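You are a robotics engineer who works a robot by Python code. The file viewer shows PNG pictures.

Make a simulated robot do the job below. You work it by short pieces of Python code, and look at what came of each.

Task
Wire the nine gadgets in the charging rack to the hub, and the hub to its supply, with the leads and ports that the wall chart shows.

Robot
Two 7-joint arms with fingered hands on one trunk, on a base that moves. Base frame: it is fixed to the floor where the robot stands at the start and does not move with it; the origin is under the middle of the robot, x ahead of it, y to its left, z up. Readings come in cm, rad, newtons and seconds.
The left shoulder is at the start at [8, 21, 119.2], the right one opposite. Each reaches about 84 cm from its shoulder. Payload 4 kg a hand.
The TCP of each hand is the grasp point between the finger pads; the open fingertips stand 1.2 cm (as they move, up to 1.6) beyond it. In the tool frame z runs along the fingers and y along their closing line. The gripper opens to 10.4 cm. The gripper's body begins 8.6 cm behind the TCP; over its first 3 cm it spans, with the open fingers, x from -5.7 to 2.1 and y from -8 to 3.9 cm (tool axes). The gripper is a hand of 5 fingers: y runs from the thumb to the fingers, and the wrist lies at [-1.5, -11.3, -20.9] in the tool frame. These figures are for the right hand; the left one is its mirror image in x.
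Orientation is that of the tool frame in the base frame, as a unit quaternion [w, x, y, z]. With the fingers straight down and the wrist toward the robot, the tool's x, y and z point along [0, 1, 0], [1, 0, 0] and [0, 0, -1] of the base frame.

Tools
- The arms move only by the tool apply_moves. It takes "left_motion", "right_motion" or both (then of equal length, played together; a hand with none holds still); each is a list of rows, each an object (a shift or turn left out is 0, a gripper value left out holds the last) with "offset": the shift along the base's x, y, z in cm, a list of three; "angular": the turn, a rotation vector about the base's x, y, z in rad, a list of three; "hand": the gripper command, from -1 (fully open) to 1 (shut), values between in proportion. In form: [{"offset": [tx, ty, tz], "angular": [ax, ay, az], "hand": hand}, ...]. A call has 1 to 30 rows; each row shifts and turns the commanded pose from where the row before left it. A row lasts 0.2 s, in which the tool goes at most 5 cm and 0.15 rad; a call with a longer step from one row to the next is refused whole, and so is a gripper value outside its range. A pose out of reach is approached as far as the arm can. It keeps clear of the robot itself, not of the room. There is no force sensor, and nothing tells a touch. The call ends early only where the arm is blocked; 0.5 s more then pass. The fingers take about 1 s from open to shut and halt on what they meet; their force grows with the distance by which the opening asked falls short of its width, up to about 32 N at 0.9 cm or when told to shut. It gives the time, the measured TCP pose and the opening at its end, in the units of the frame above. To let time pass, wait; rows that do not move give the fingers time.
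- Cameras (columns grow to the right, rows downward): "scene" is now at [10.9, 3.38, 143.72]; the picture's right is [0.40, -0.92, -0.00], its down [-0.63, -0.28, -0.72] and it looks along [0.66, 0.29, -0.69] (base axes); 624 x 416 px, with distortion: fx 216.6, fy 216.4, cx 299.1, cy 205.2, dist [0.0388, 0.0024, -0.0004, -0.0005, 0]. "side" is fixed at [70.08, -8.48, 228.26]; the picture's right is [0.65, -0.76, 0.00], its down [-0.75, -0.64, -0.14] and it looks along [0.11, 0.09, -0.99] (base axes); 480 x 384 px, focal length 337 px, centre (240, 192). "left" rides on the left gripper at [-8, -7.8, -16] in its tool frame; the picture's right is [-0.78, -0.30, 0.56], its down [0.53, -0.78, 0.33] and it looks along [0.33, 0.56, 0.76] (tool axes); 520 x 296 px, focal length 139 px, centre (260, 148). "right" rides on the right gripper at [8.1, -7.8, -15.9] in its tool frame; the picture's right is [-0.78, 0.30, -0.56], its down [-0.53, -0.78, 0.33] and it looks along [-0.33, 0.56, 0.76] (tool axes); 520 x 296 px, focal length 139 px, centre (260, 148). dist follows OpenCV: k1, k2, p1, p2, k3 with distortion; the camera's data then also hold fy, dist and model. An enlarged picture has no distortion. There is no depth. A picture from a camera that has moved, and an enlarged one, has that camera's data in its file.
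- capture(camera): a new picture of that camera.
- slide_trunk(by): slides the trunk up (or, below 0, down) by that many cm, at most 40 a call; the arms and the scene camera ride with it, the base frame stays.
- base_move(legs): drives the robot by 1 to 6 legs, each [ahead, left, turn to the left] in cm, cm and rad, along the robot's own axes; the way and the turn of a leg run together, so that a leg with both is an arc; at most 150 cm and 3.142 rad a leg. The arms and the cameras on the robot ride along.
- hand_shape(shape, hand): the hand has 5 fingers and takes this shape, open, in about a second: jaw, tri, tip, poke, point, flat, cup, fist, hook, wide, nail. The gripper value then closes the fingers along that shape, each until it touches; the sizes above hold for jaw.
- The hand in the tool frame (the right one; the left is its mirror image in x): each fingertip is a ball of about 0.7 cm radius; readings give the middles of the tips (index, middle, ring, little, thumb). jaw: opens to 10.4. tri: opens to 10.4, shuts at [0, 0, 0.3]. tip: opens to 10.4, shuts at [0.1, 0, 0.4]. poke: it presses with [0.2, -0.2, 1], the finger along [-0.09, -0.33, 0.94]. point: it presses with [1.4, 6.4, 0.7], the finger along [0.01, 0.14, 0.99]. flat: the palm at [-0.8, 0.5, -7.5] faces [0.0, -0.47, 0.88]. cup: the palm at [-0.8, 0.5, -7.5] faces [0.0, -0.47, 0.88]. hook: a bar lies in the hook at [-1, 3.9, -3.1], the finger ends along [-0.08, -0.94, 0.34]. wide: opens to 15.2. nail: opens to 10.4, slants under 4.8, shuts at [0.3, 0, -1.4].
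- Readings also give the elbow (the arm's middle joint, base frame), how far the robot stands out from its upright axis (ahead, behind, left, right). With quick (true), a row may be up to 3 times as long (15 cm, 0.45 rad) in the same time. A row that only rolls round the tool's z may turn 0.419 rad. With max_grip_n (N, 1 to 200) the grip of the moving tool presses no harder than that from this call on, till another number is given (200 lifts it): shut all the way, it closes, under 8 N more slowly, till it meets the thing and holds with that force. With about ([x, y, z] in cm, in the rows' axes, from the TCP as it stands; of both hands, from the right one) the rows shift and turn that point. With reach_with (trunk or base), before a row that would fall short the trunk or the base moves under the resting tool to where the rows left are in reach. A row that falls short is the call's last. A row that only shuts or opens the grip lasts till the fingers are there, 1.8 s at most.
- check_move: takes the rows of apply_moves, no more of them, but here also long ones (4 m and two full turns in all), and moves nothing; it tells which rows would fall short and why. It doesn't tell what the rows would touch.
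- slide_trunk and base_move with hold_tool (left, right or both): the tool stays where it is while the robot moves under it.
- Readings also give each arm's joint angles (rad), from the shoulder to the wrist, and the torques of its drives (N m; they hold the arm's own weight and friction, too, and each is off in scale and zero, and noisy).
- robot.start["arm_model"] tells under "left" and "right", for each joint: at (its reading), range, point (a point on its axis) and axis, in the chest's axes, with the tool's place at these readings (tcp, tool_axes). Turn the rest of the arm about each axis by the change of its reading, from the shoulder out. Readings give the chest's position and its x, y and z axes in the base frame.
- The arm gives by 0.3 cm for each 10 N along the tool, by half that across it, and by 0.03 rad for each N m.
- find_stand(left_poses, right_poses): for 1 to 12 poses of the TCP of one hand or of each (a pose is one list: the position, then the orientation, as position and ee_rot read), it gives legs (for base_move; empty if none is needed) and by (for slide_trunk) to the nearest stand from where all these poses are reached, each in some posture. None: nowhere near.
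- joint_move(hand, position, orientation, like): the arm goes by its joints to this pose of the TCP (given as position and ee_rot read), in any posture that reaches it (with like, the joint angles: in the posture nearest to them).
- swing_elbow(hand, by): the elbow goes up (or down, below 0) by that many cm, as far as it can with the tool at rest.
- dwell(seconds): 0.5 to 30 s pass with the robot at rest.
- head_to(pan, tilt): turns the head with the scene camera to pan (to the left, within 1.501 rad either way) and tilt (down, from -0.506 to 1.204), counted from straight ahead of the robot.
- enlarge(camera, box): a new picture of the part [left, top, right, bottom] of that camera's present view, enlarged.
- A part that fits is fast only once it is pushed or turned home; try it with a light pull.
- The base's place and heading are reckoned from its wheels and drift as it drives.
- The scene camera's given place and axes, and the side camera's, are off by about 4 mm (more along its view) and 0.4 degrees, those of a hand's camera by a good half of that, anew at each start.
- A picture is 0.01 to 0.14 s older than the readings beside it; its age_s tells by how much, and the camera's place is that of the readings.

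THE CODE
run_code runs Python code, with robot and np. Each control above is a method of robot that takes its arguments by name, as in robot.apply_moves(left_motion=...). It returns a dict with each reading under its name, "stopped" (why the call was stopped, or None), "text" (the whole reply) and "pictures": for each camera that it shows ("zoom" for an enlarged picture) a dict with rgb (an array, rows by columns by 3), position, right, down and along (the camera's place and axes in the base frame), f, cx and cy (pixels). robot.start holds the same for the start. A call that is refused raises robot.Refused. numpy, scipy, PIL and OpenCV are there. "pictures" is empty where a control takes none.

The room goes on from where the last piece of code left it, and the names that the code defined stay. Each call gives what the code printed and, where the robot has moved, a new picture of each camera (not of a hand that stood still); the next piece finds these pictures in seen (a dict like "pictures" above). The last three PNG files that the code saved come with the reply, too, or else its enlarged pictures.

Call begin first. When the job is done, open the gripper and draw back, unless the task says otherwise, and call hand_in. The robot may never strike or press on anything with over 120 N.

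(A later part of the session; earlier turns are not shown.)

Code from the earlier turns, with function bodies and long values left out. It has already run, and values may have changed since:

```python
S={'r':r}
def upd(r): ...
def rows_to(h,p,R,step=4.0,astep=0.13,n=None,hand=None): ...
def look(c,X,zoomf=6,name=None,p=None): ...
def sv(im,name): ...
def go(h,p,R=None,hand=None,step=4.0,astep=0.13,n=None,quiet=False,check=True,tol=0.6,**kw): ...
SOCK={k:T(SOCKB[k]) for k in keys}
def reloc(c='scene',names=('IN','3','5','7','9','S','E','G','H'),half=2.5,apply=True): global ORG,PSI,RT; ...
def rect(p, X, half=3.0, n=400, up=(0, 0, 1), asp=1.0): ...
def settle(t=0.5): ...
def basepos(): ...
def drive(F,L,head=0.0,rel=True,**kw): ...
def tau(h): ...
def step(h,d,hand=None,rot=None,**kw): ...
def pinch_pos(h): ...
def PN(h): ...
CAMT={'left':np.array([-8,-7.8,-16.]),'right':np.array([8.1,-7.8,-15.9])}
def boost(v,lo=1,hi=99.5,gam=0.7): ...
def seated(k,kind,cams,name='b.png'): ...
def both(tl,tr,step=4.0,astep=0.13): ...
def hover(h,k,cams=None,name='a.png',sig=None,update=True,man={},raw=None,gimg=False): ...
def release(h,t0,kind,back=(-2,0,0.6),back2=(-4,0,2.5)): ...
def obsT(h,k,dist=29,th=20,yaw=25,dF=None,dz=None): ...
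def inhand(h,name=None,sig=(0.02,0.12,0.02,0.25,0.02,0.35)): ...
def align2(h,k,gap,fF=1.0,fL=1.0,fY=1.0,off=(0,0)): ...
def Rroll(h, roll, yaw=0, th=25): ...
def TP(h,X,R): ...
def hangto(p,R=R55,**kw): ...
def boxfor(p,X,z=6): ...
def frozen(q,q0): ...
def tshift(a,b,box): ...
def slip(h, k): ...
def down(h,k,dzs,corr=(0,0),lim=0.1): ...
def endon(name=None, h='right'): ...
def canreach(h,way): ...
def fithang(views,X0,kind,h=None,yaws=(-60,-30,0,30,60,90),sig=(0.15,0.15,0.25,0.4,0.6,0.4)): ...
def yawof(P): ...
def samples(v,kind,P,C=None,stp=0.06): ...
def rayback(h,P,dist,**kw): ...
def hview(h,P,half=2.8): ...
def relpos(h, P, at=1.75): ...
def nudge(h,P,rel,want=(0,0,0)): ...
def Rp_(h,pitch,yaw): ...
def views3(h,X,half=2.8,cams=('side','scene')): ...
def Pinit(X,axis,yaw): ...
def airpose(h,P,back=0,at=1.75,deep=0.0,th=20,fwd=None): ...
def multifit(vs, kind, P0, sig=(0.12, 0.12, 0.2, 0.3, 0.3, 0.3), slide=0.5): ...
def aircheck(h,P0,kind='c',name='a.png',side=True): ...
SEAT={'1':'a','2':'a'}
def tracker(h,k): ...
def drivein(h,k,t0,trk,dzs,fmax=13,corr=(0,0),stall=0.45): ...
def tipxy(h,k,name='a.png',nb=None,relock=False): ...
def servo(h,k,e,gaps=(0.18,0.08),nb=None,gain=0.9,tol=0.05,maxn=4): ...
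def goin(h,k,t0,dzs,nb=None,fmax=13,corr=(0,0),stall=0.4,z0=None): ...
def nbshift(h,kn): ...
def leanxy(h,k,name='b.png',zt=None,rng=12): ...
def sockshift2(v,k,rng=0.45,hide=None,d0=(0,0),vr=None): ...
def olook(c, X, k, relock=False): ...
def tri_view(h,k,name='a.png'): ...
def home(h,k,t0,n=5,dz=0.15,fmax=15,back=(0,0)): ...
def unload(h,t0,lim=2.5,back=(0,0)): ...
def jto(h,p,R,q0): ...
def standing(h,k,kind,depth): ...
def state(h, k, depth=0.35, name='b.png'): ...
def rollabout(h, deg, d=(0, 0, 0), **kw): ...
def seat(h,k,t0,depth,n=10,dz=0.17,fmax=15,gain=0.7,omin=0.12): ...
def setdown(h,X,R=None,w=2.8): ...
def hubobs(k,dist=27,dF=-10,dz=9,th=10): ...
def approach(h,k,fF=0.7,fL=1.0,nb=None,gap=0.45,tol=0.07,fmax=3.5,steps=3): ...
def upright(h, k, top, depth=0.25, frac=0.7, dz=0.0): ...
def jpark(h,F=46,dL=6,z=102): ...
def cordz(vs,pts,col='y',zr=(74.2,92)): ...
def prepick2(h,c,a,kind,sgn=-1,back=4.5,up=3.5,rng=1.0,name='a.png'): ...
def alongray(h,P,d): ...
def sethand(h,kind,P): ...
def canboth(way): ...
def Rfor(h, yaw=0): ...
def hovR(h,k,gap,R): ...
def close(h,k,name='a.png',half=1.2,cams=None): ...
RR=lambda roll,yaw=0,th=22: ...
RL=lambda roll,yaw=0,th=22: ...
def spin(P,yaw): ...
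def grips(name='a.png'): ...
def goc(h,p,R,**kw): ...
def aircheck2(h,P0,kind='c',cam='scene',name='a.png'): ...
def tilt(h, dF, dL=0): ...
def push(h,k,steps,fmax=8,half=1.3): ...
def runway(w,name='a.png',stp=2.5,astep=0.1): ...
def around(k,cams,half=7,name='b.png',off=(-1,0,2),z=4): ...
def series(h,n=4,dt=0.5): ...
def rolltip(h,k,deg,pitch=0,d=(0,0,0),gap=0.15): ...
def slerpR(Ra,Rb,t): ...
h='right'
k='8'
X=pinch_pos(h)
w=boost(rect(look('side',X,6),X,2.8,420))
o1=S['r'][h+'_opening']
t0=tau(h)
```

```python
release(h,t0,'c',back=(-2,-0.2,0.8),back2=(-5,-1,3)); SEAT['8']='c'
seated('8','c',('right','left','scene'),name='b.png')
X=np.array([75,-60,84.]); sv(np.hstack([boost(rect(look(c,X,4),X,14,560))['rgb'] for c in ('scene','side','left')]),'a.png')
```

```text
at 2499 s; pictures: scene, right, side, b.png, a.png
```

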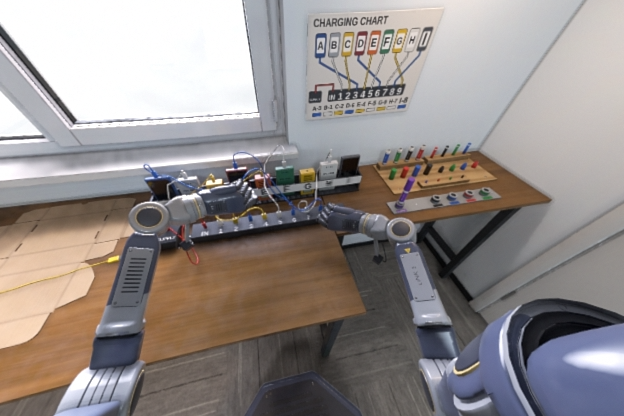

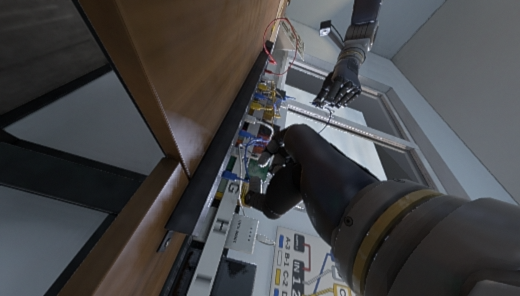

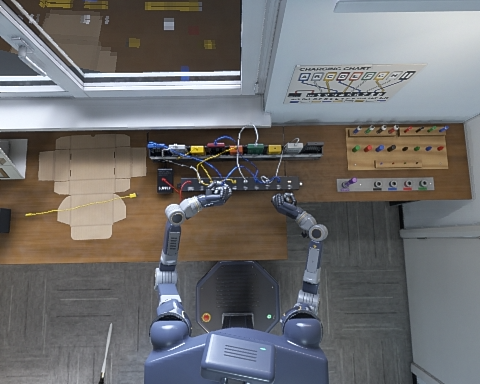

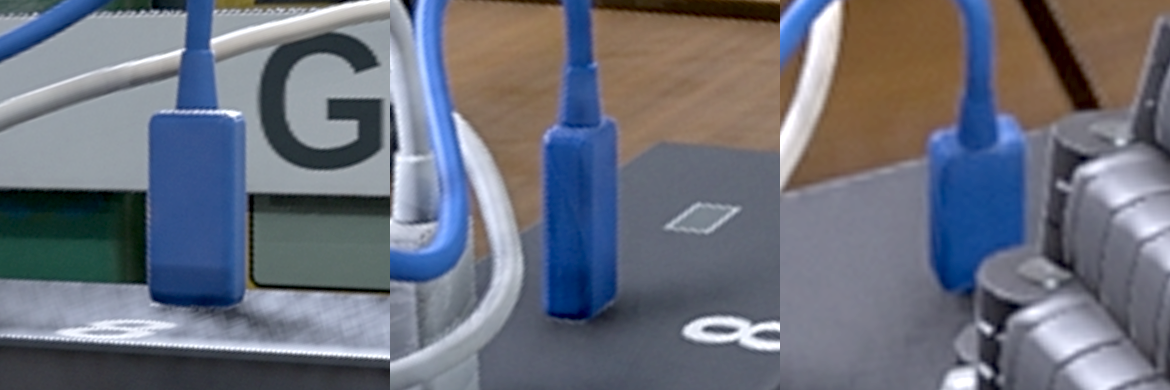

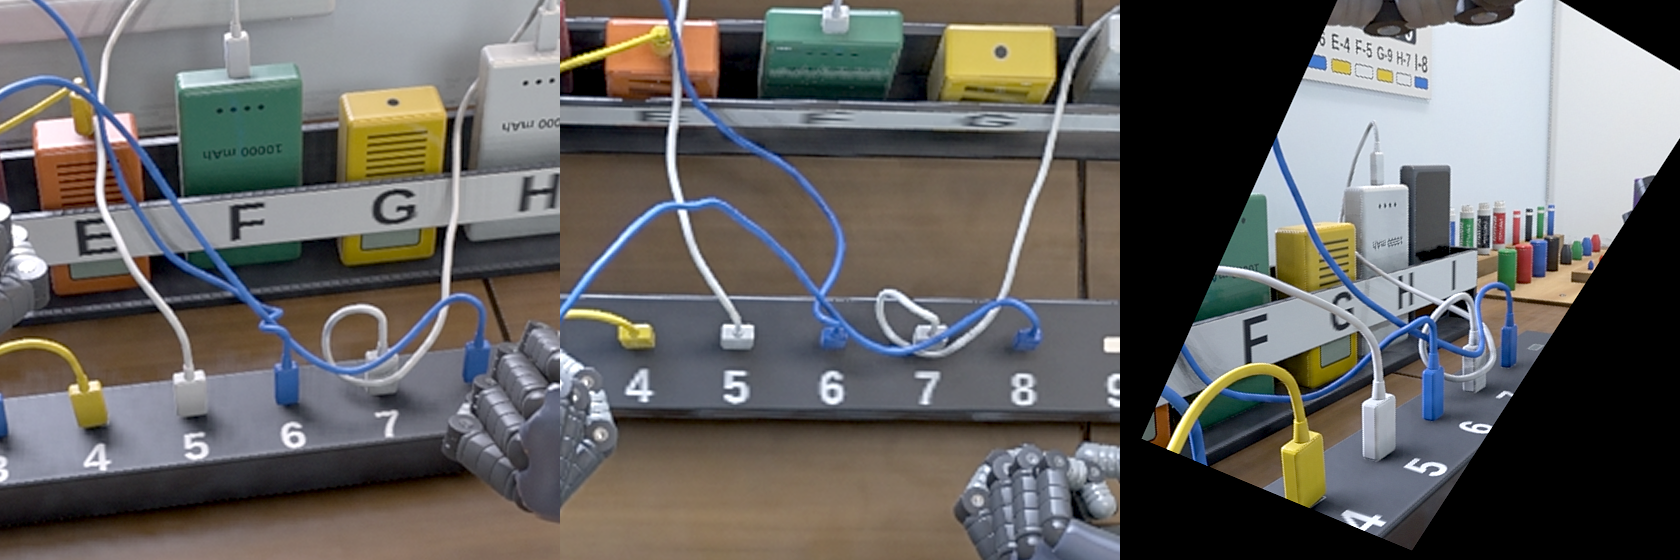

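```python
step('right',[-6,-1,7],n=4)
both(TP('left',[66,-52,111],RL(0,-8,20)),TP('right',[54,-76,105],RR(0,10)),step=2.5); print(S['r']['left_opening'])
X=np.array([73,-62,88.]); sv(np.hstack([boost(rect(look(c,X,4),X,15,520))['rgb'] for c in ('scene','side','right')]),'b.png')
```

```text
left p [ 67.602 -52.009 111.01 ] err [0.179 0.191 0.299] rot err deg [-0.429 -0.096 -0.088] open 0.58 q [ 0.232  1.047 -0.627  1.813  0.801 -1.211 -1.22 ]
right p [ 55.314 -75.734 104.66 ] err [-0.092  0.018 -0.001] rot err deg [ 0.149 -0.068 -0.325] open 1.73 q [ 1.337  0.792 -0.707  2.051 -1.428  1.442  1.337]
0.58
at 2503 s; pictures: scene, right, left, side, b.png
```

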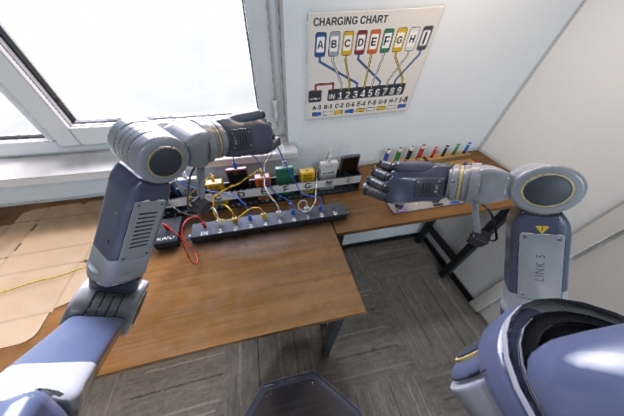

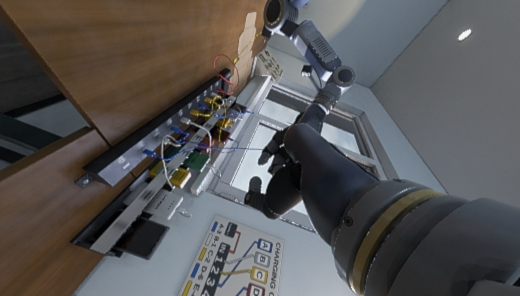

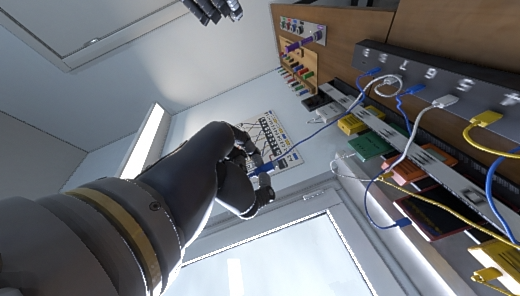

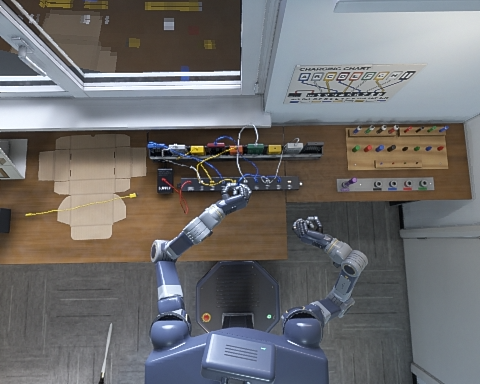

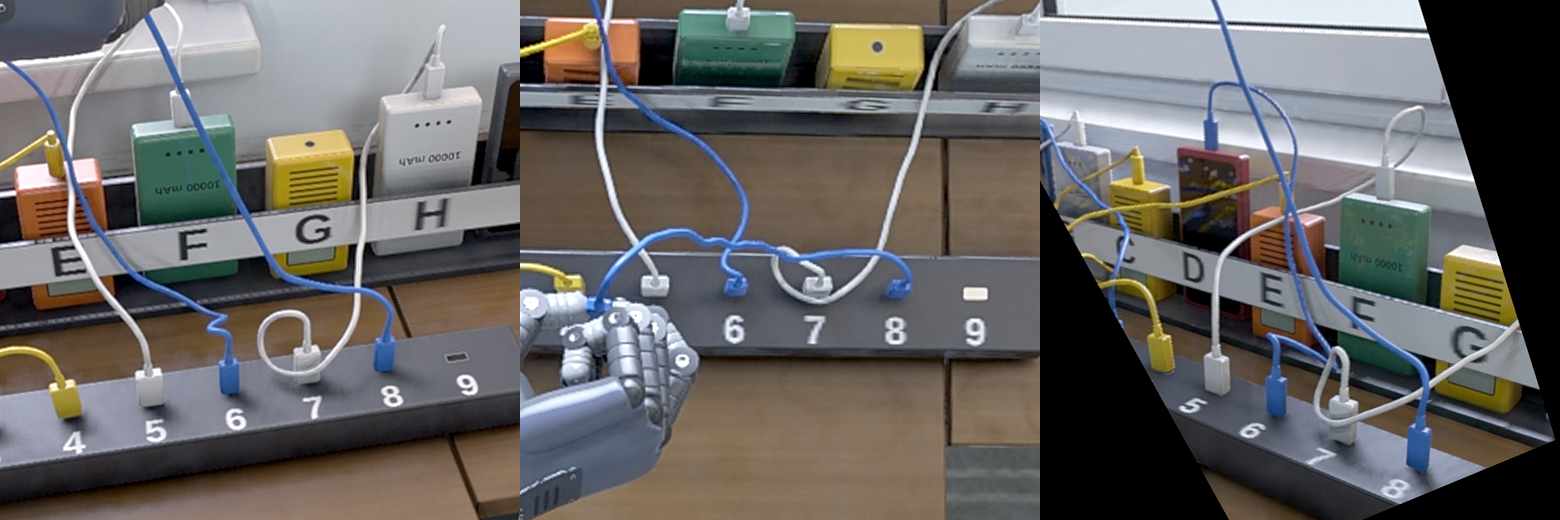

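```python
drive(10.3,-75,rel=False); print(S['r']['left_opening'])
upd(robot.head_to(pan=0.0,tilt=0.75))
reloc(names=('9','G','I')); print(basepos())
h='left'; k='I'
step(h,[0,0,0],hand=1.0,max_grip_n=10); settle(); grips('a.png')
R=Rfor(h); print(R.round(2),np.degrees(np.arcsin(-R[2,2])))
tH=hovR(h,k,1.2,R); tr_=obsT('right',k,dist=29,th=15,dF=-14.5,dz=8.3)
print(tH[0],tH[0]+R@CAMT['left'],tr_[0]+tr_[1]@PN('right'))
kw=dict(left_motion=rows_to('left',*tH,n=8),right_motion=rows_to('right',*tr_,n=8)); print(robot.check_move(**kw)['text'][:300])
```

```text
base (array([ 10.478, -75.347]), np.float64(-0.0013049716070645534))
0.58
reloc n 2 deg 0.142 shift [-0.086 -0.078] res 0.017
(array([ 10.485, -75.34 ]), np.float64(-0.0013049716070645534))
inhand [(103, 1.0)] [ 0.094 -0.048 -0.101]
left axis [-0.97  0.04  0.26] rel [-0.15 -0.32  0.16] open 0.54
[[ 0.25 -0.1   0.96]
 [-0.06 -0.99 -0.09]
 [ 0.97 -0.04 -0.26]] 14.849077117088502
[ 88.488 -85.694  93.083] [ 71.859 -76.044  89.739] [  83.966 -100.257  101.802]
every row is in reach
left fingertips at the last pose, as now bent (base frame): [[122.5, -3.5, 93.2], [118.7, -5.3, 95.6], [118.4, -5.3, 97.3], [118.2, -5.3, 98.6], [121.0, -1.9, 93.3]]
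right fingertips at the last pose, as now bent (base frame): [[128.6, -14.9, 101.6], [129.4, -18.5, 103.5], [129
at 2508 s; pictures: scene, right, left, side, a.png
```

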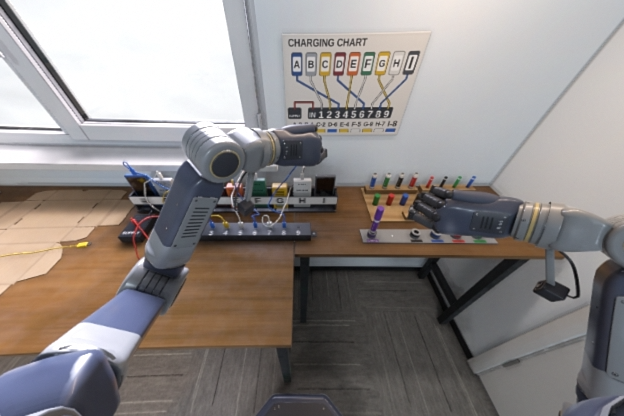

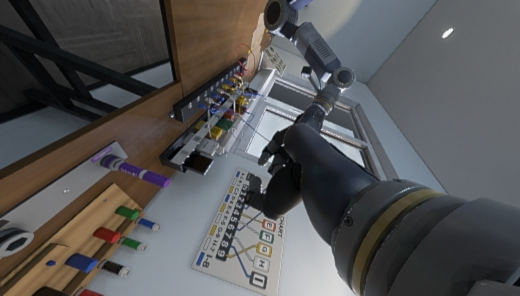

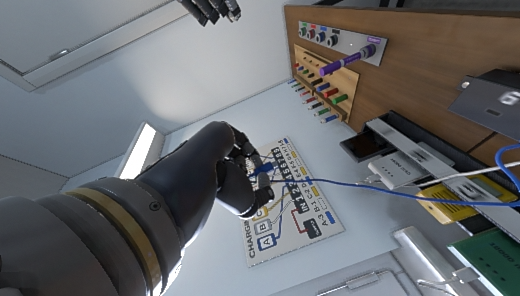

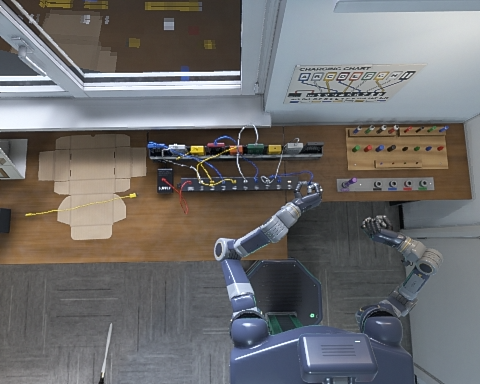

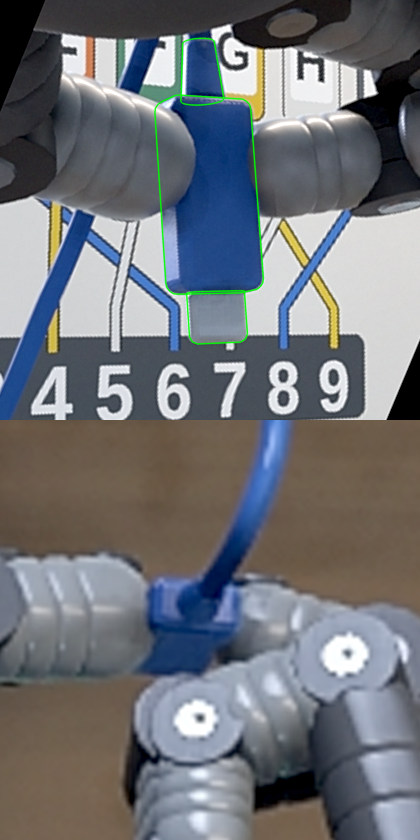

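```python
t1=(tH[0]+[-9,-1,11],R); t2=(tH[0]+[0,0,6],R)
both(t1,(tr_[0]+[-8,-4,3],tr_[1]),step=2.5)
both(t2,tr_,step=2); settle()
around(k,('right','left','side'),half=11,off=(-3,3,1),z=3); print(S['r']['left_opening'])
```

```text
left p [ 79.317 -86.656 104.27 ] err [-0.171  0.038  0.187] rot err deg [-0.138 -0.197 -0.105] open 0.55 q [-0.024  1.073 -0.71   1.262  0.627 -0.737 -1.363]
right p [  77.403 -103.487  104.38 ] err [ 0.116  0.154 -0.259] rot err deg [-0.017 -0.062 -0.223] open 1.73 q [ 0.77   1.204 -0.641  0.908 -1.208  1.435  0.579]
left p [ 88.431 -85.649  99.05 ] err [-0.057  0.045 -0.033] rot err deg [-0.138 -0.197 -0.105] open 0.57 q [-0.091  1.187 -0.707  0.756  1.082 -0.475 -1.862]
right p [ 85.46  -99.462 101.54 ] err [ 0.173  0.179 -0.099] rot err deg [-0.017 -0.062 -0.223] open 1.73 q [ 0.506  1.353 -0.635  0.429 -1.185  1.386  0.33 ]
0.57
at 2514 s; pictures: scene, right, left, side, b.png
```

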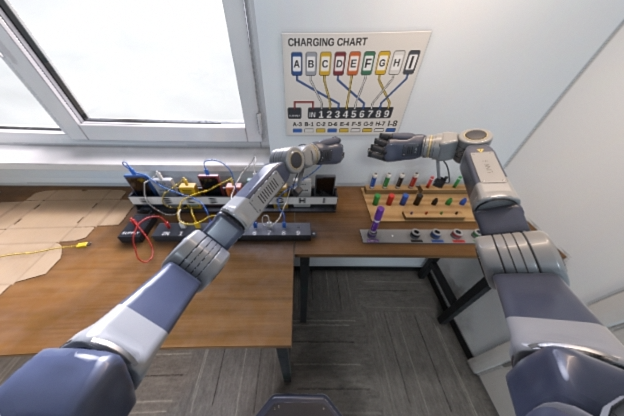

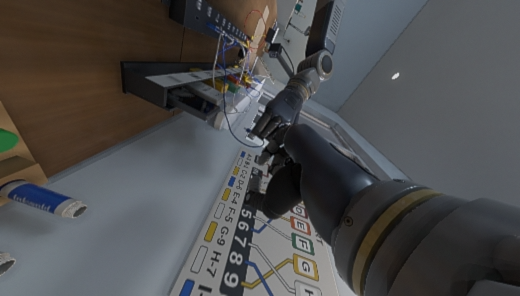

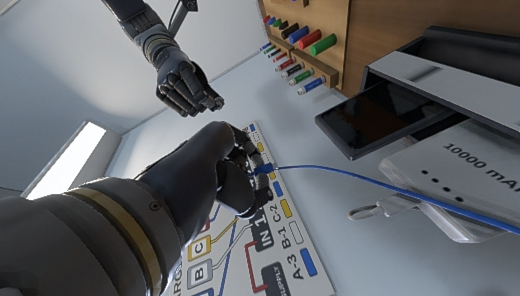

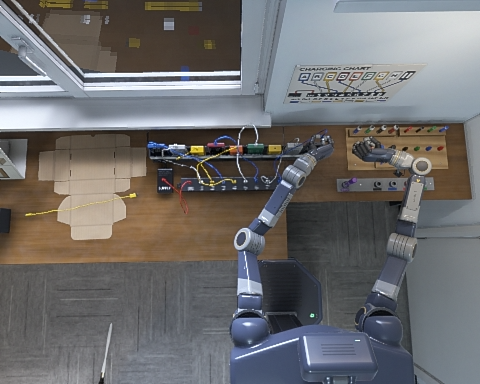

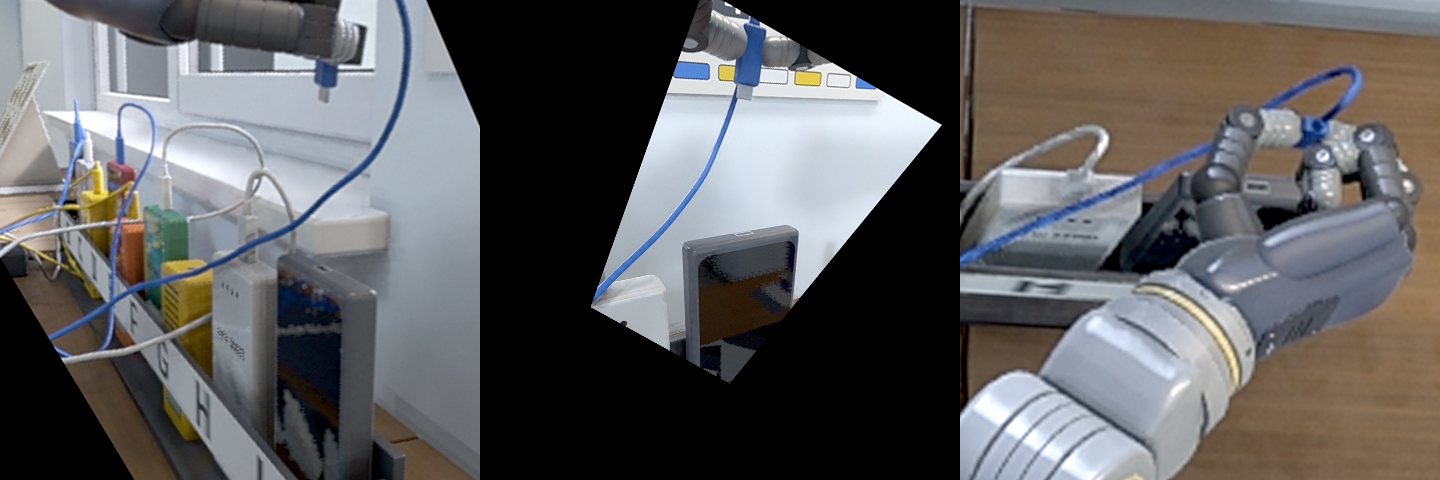

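```python
go(h,tH[0]+[0.5,-3.6,5],R,step=1.2,quiet=True)
go(h,tH[0]+[0.5,-3.6,0.6],R,step=1.0,quiet=True); settle()
around(k,('right','left','side'),half=10,off=(-3,4,0),z=3); print(S['r']['left_opening'])
```

```text
0.62
at 2518 s; pictures: scene, left, side, b.png
```

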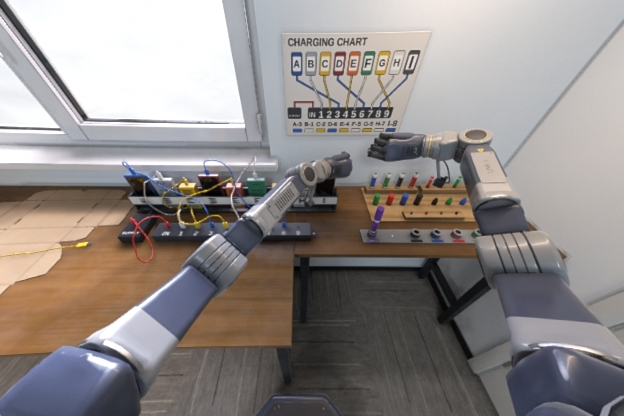

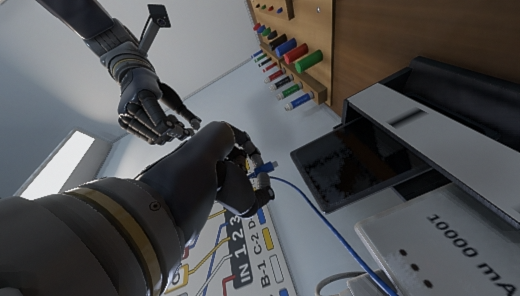

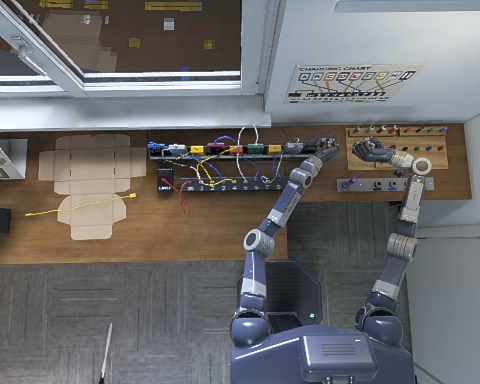

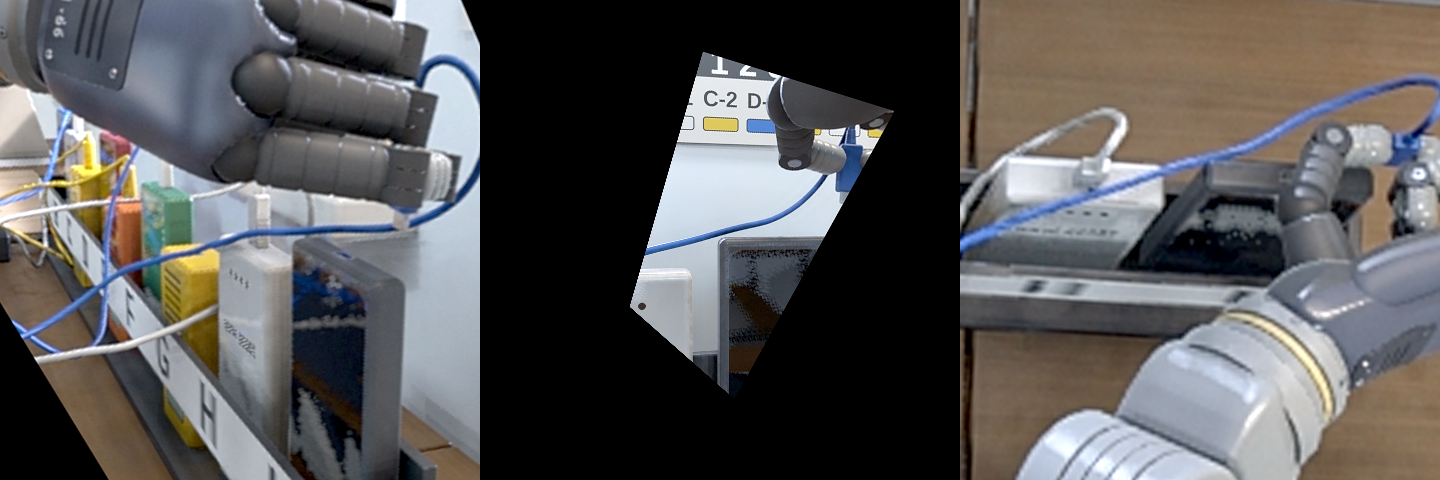

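```python
go(h,tH[0]+[0,0,0.1],R,step=1.0,quiet=True); settle()
inhand(h,None,sig=(0.05,0.12,0.05,0.25,0.05,0.35))
P=hover(h,k,sig=(0.1,0.1,0.05,0.3,0.3,0.3),name='b.png')
```

```text
inhand [(98, 1.0)] [-0.129 -0.005  0.046]
  left ref score 0.97 shift cm [ 0.005 -0.   ]
  right ref score 0.82 shift cm [-0.16  -0.038]
  fit [(96, 1.0), (71, 0.76)] moved [-0.068  0.045 -0.015] opening 0.59
tip-sock [-0.202  0.105  1.455]  lean of tip F -1.9 L 6.4 yaw -4.2
at 2520 s; pictures: scene, left, side, b.png
```

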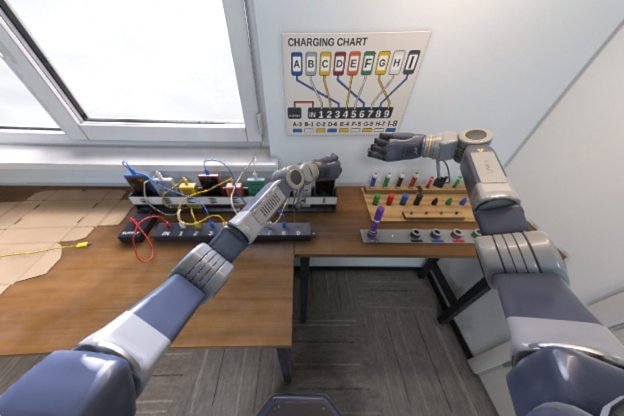

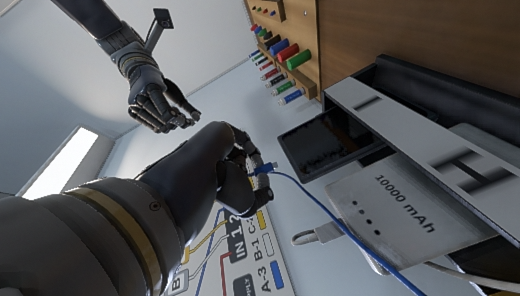

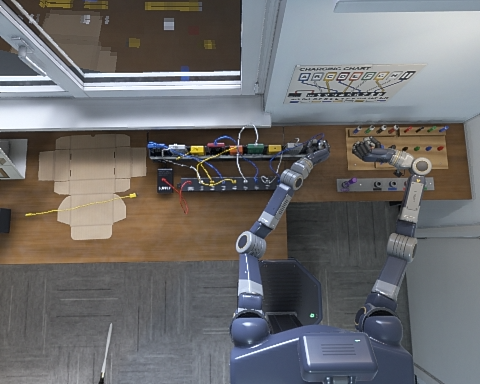

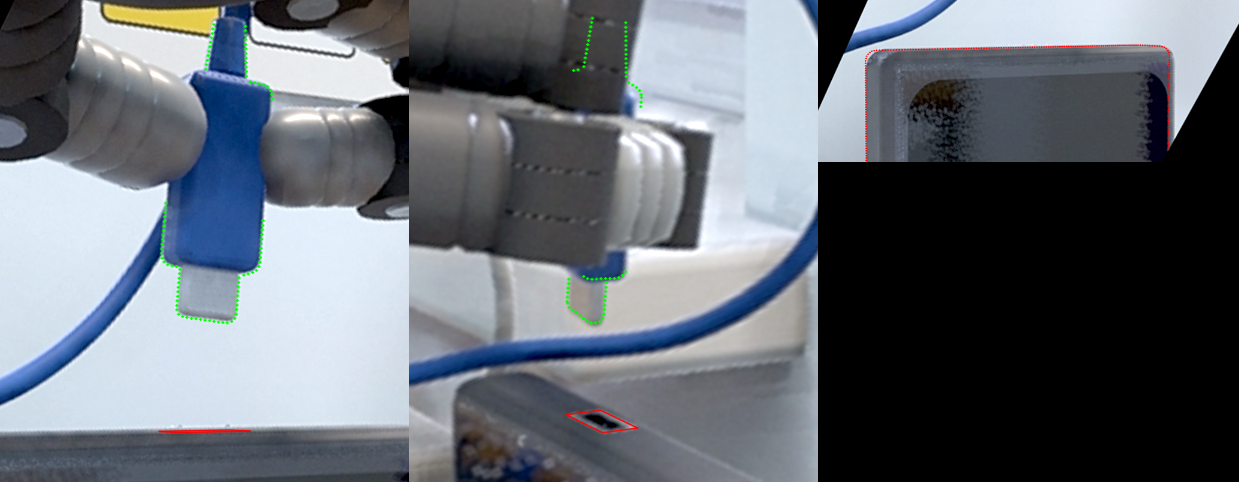

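```python
align2(h,k,0.8,fF=0.7,fL=0.85); inhand(h,None,sig=(0.03,0.1,0.03,0.25,0.03,0.35))
P=hover(h,k,sig=(0.08,0.08,0.05,0.3,0.3,0.3),name='b.png')
e=tipxy(h,k,lockrng=0.25,relock=True); print(e)
```

```text
inhand [(96, 1.0)] [ 0.132 -0.    -0.025]
  left ref score 0.94 shift cm [0.048 0.008]
  right ref score 0.76 shift cm [-0.163 -0.038]
  fit [(98, 1.0), (67, 0.79)] moved [0.113 0.002 0.023] opening 0.58
tip-sock [0.078 0.203 0.763]  lean of tip F 0.1 L 1.4 yaw -1.1
  own lock 0.94 [0.048 0.008]
  observer lock 0.76 [-0.144 -0.031]
tip offset F 0.060 L 0.210 gap own 0.78 obs 0.76 match 1.0 1.0
[0.06  0.21  0.761]
at 2522 s; pictures: scene, left, side, b.png, a.png
```

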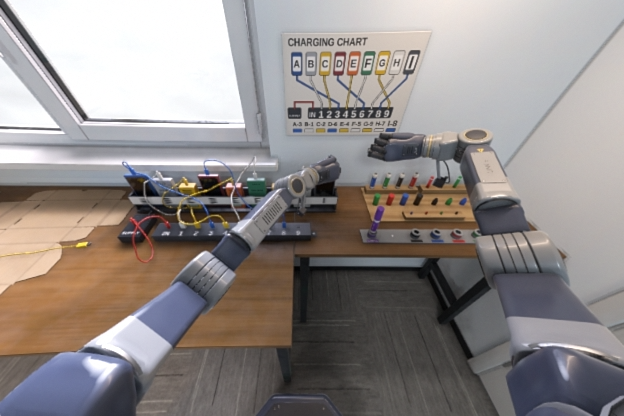

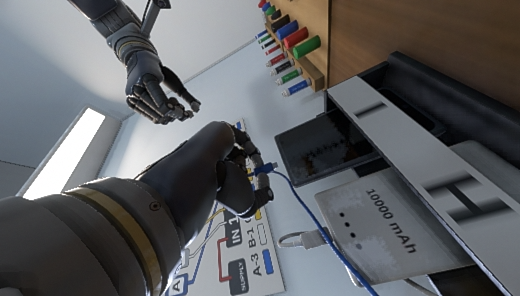

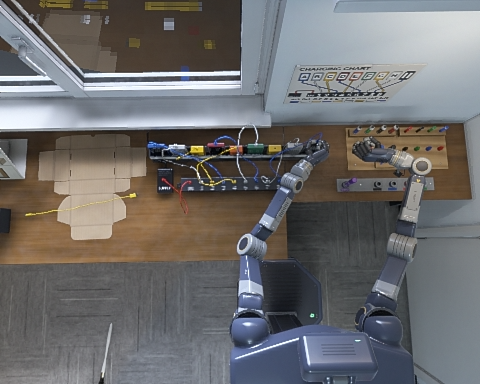

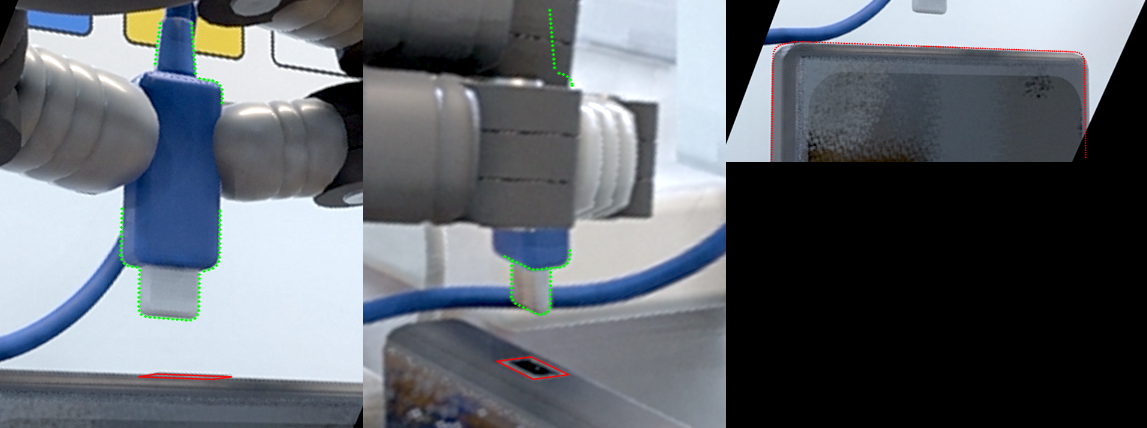

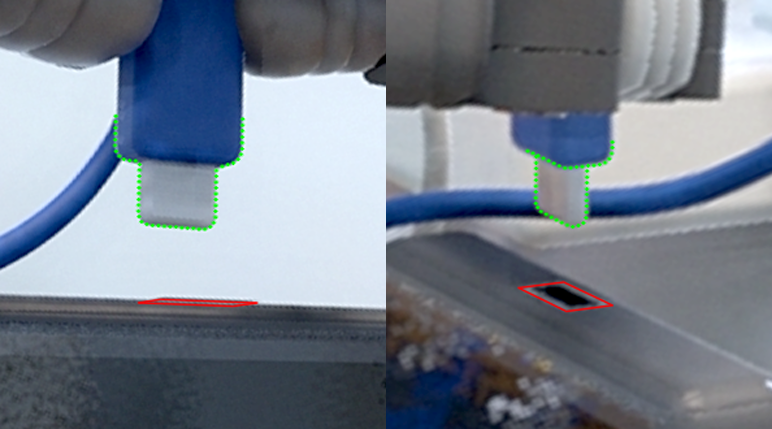

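```python
e=servo(h,k,e,gaps=(0.35,0.22,0.13),gain=0.7); print(e); close(h,k,name='b.png')
```

```text
own lock 0.93 [0.096 0.013]
tip offset F 0.104 L 0.033 gap own 0.43 obs 0.36 match 1.0 0.98
  own lock 0.94 [ 0.069 -0.088]
tip offset F -0.046 L -0.116 gap own 0.21 obs 0.18 match 1.0 0.85
  own lock 0.93 [ 0.096 -0.037]
tip offset F 0.014 L -0.004 gap own 0.16 obs 0.15 match 1.0 0.9
[ 0.014 -0.004  0.148]
at 2523 s; pictures: scene, left, side, a.png, b.png
```

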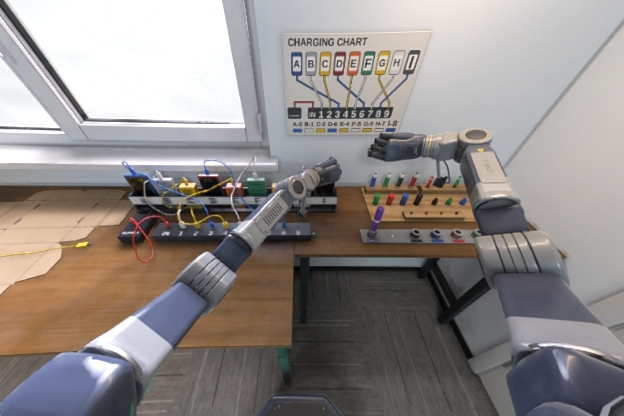

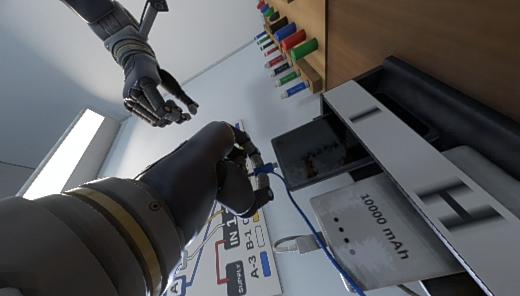

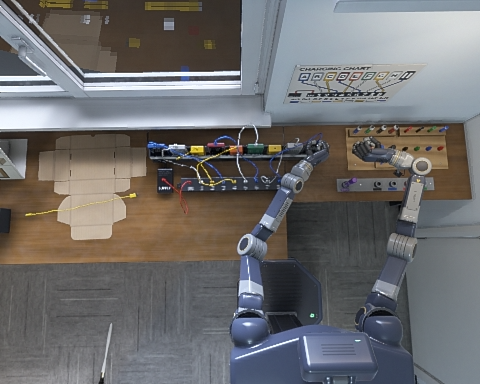

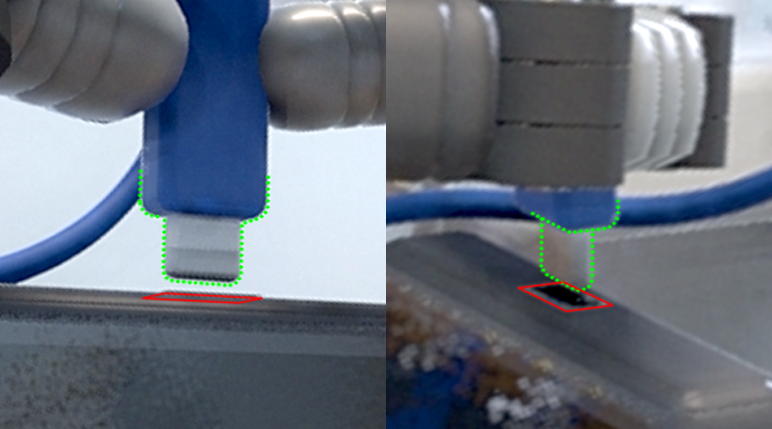

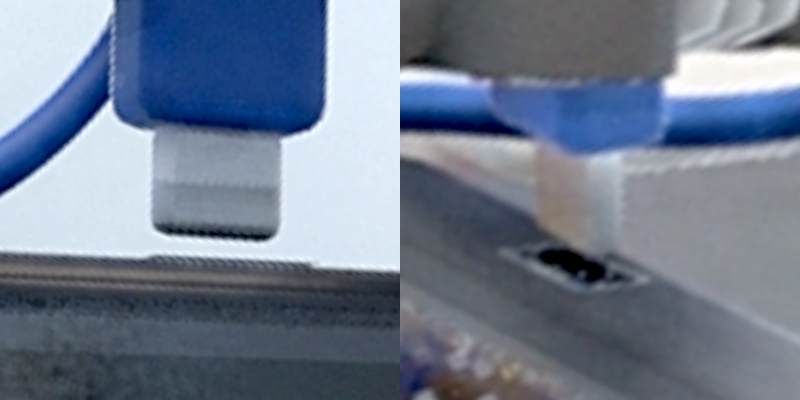

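```python
t0=tau(h); S['dep']=0.1
push(h,k,[[-0.01,-0.01,-0.17],[0,0,-0.15],[0,0,-0.15],[0,0,-0.15]],fmax=5)
```

```text
[-0.7 -0.3  1.6] 0.58 (array([-2.9,  2. ]), -0.01) pinch [-0.37  0.01  2.33]
[ 7.  -5.   1.3] 0.58 (array([-3.4,  1.1]), -0.0) pinch [-0.39 -0.08  2.18]
[ 2.5 -2.3  3.2] 0.58 (array([-2.5, -0.5]), 0.12) pinch [-0.44 -0.06  2.17]
[ 0.6 -1.4  4.8] 0.59 (array([-1.6, -0.9]), 0.14) pinch [-0.42 -0.06  2.12]
at 2526 s; pictures: scene, left, side, a.png
```

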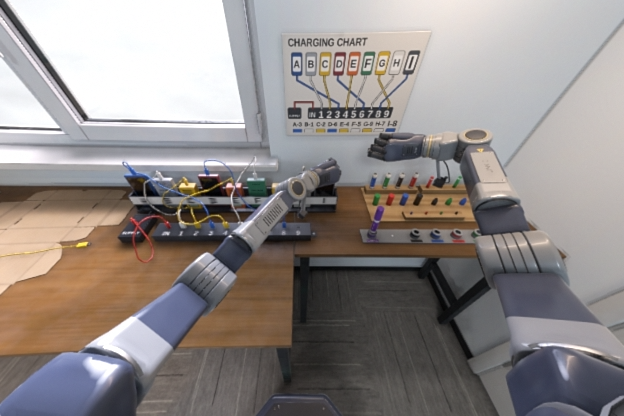

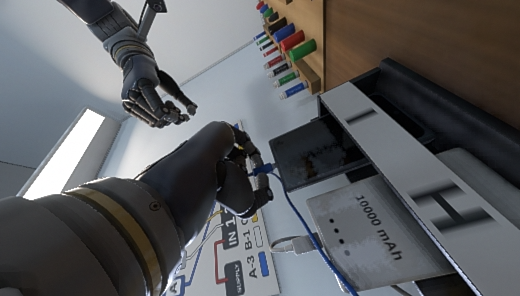

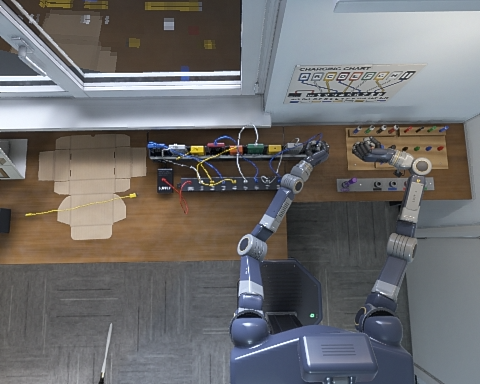

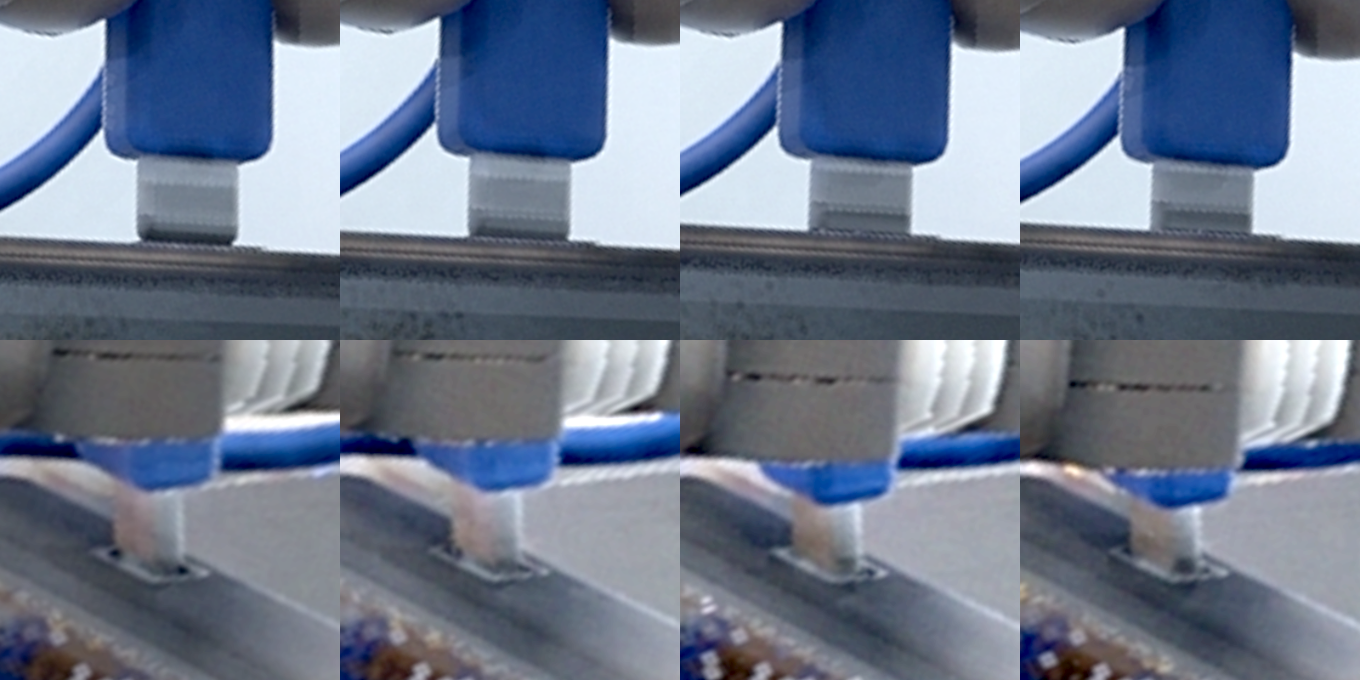

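```python
step(h,[0,0,0],hand=1.0,max_grip_n=19); settle()
push(h,k,[[0.04,0.03,-0.16],[0.02,0.02,-0.16],[0,0,-0.16],[0,0,-0.16]],fmax=13)
```

```text
[ 2.7 -1.8  5.9] 0.53 (array([-0.7,  0.9]), 0.17) pinch [-0.27  0.09  1.99]
[ 2.4 -2.   7.3] 0.53 (array([-0.4,  1.3]), 0.16) pinch [-0.27  0.09  2.07]
[ 5.7 -4.2  7.9] 0.53 (array([ 2.7, -0.2]), 0.18) pinch [-0.46  0.13  2.  ]
[ 4.6 -4.3  9.5] 0.53 (array([ 1.3, -0.7]), 0.25) pinch [-0.31 -0.14  1.94]
at 2529 s; pictures: scene, side, a.png
```

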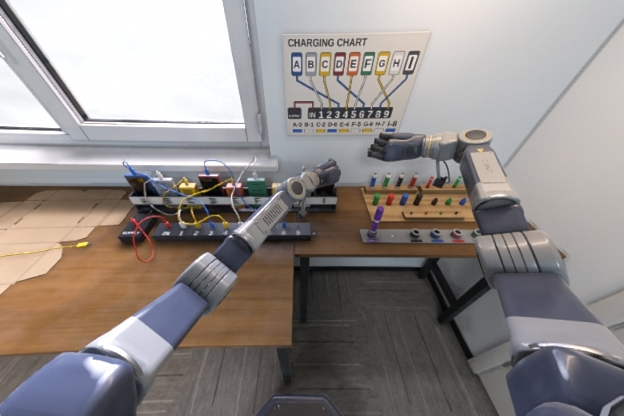

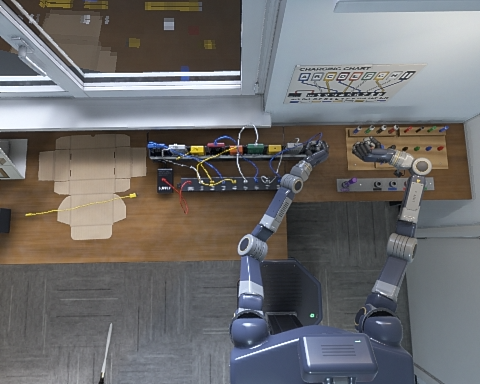

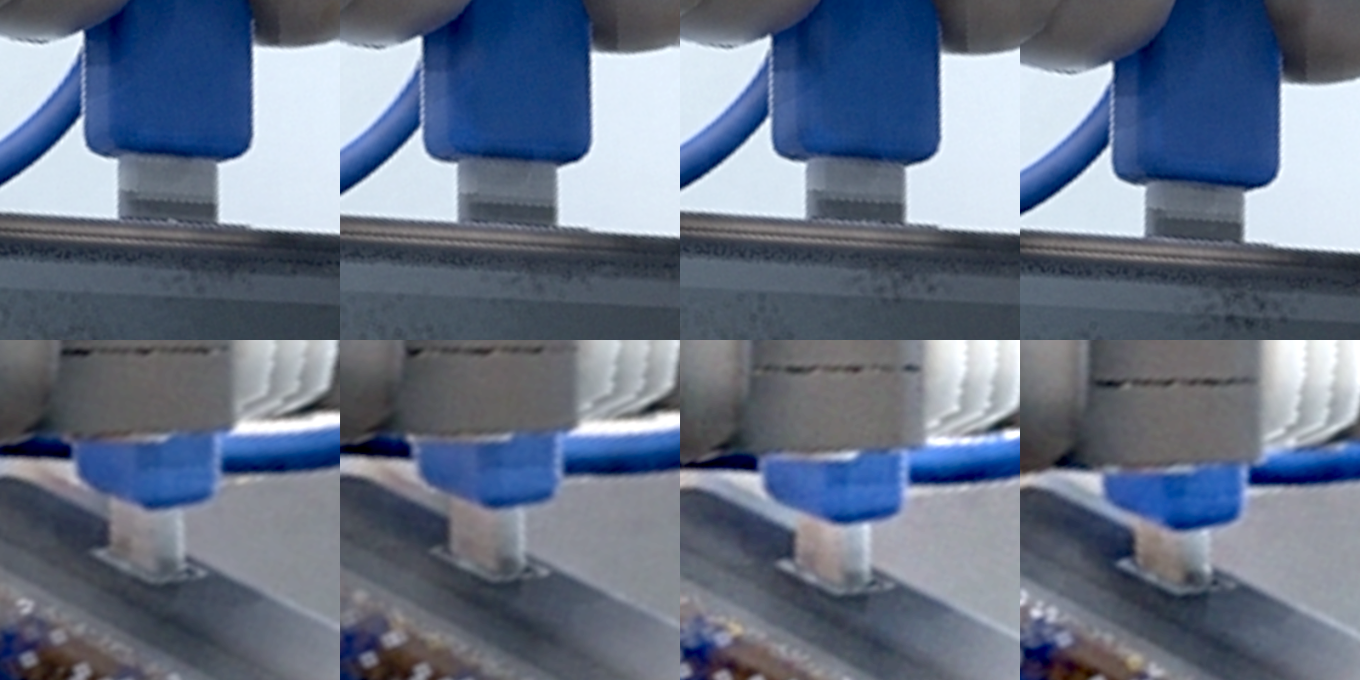

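```python
step(h,[0,0,0],hand=1.0,max_grip_n=22); settle()
push(h,k,[[-0.03,0.02,-0.16],[0.0,0.0,-0.16],[0,0,-0.16],[0,0,-0.16]],fmax=14)
```

```text
[ 5.9 -4.7 10.3] 0.56 (array([ 3.6, -2.8]), 0.37) pinch [-0.37 -0.04  1.68]
[11.8 -8.2  7.8] 0.56 (array([ 8.3, -5.7]), 0.69) pinch [-0.39 -0.02  1.48]
[ 9.4 -6.3  9.3] 0.56 (array([ 9.9, -5.9]), 0.6) pinch [-0.36 -0.04  1.45]
[11.1 -6.9 10.9] 0.56 (array([10.3, -6.2]), 0.6) pinch [-0.4   0.03  1.46]
at 2531 s; pictures: scene, left, side, a.png
```

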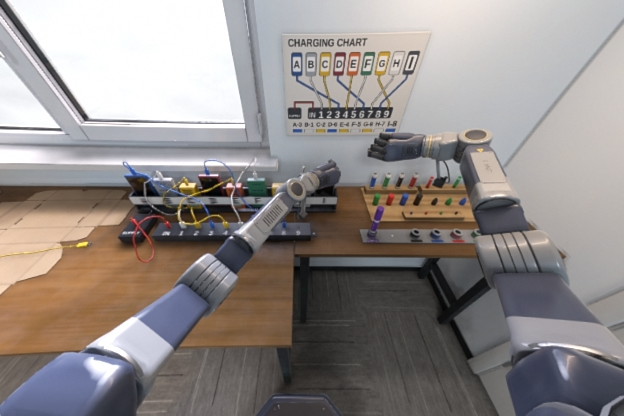

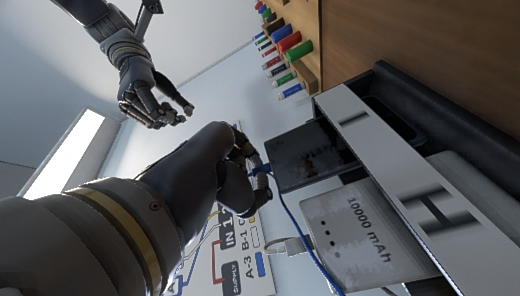

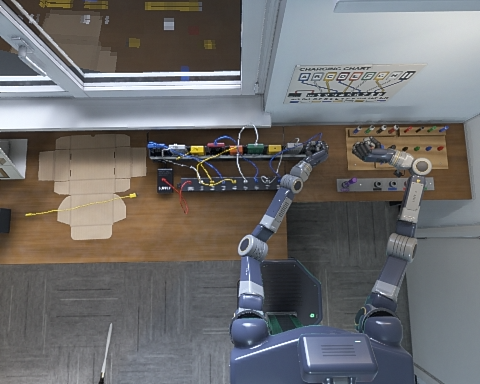

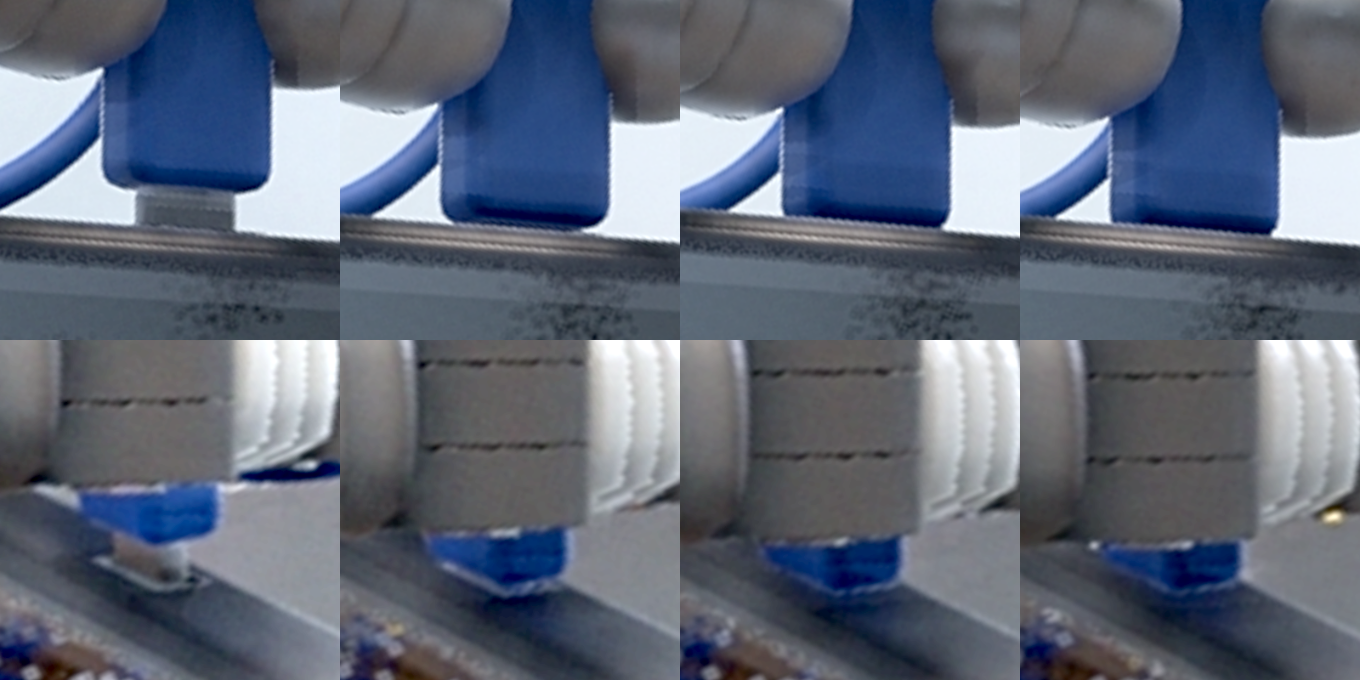

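```python
push(h,k,[[-0.06,0.03,-0.16],[-0.03,0.0,-0.16],[0,0,-0.14]],fmax=14)
release(h,t0,'c',back=(-1.6,0,1),back2=(-3,0,6)); SEAT['I']='c'
seated('I','c',('left','right','side'),name='b.png')
```

```text
[14.2 -8.5 12.6] 0.56 (array([10.4, -6.1]), 0.6) pinch [-0.29 -0.05  1.33]
[14.9 -8.2 12.4] 0.56 (array([-5. ,  1.3]), 0.6) pinch [-0.42 -0.01  1.25]
[14.6 -8.6 13. ] 0.56 (array([-5.4,  1.5]), 0.6) pinch [-0.42 -0.01  1.22]
at 2539 s; pictures: scene, left, side, a.png, b.png
```

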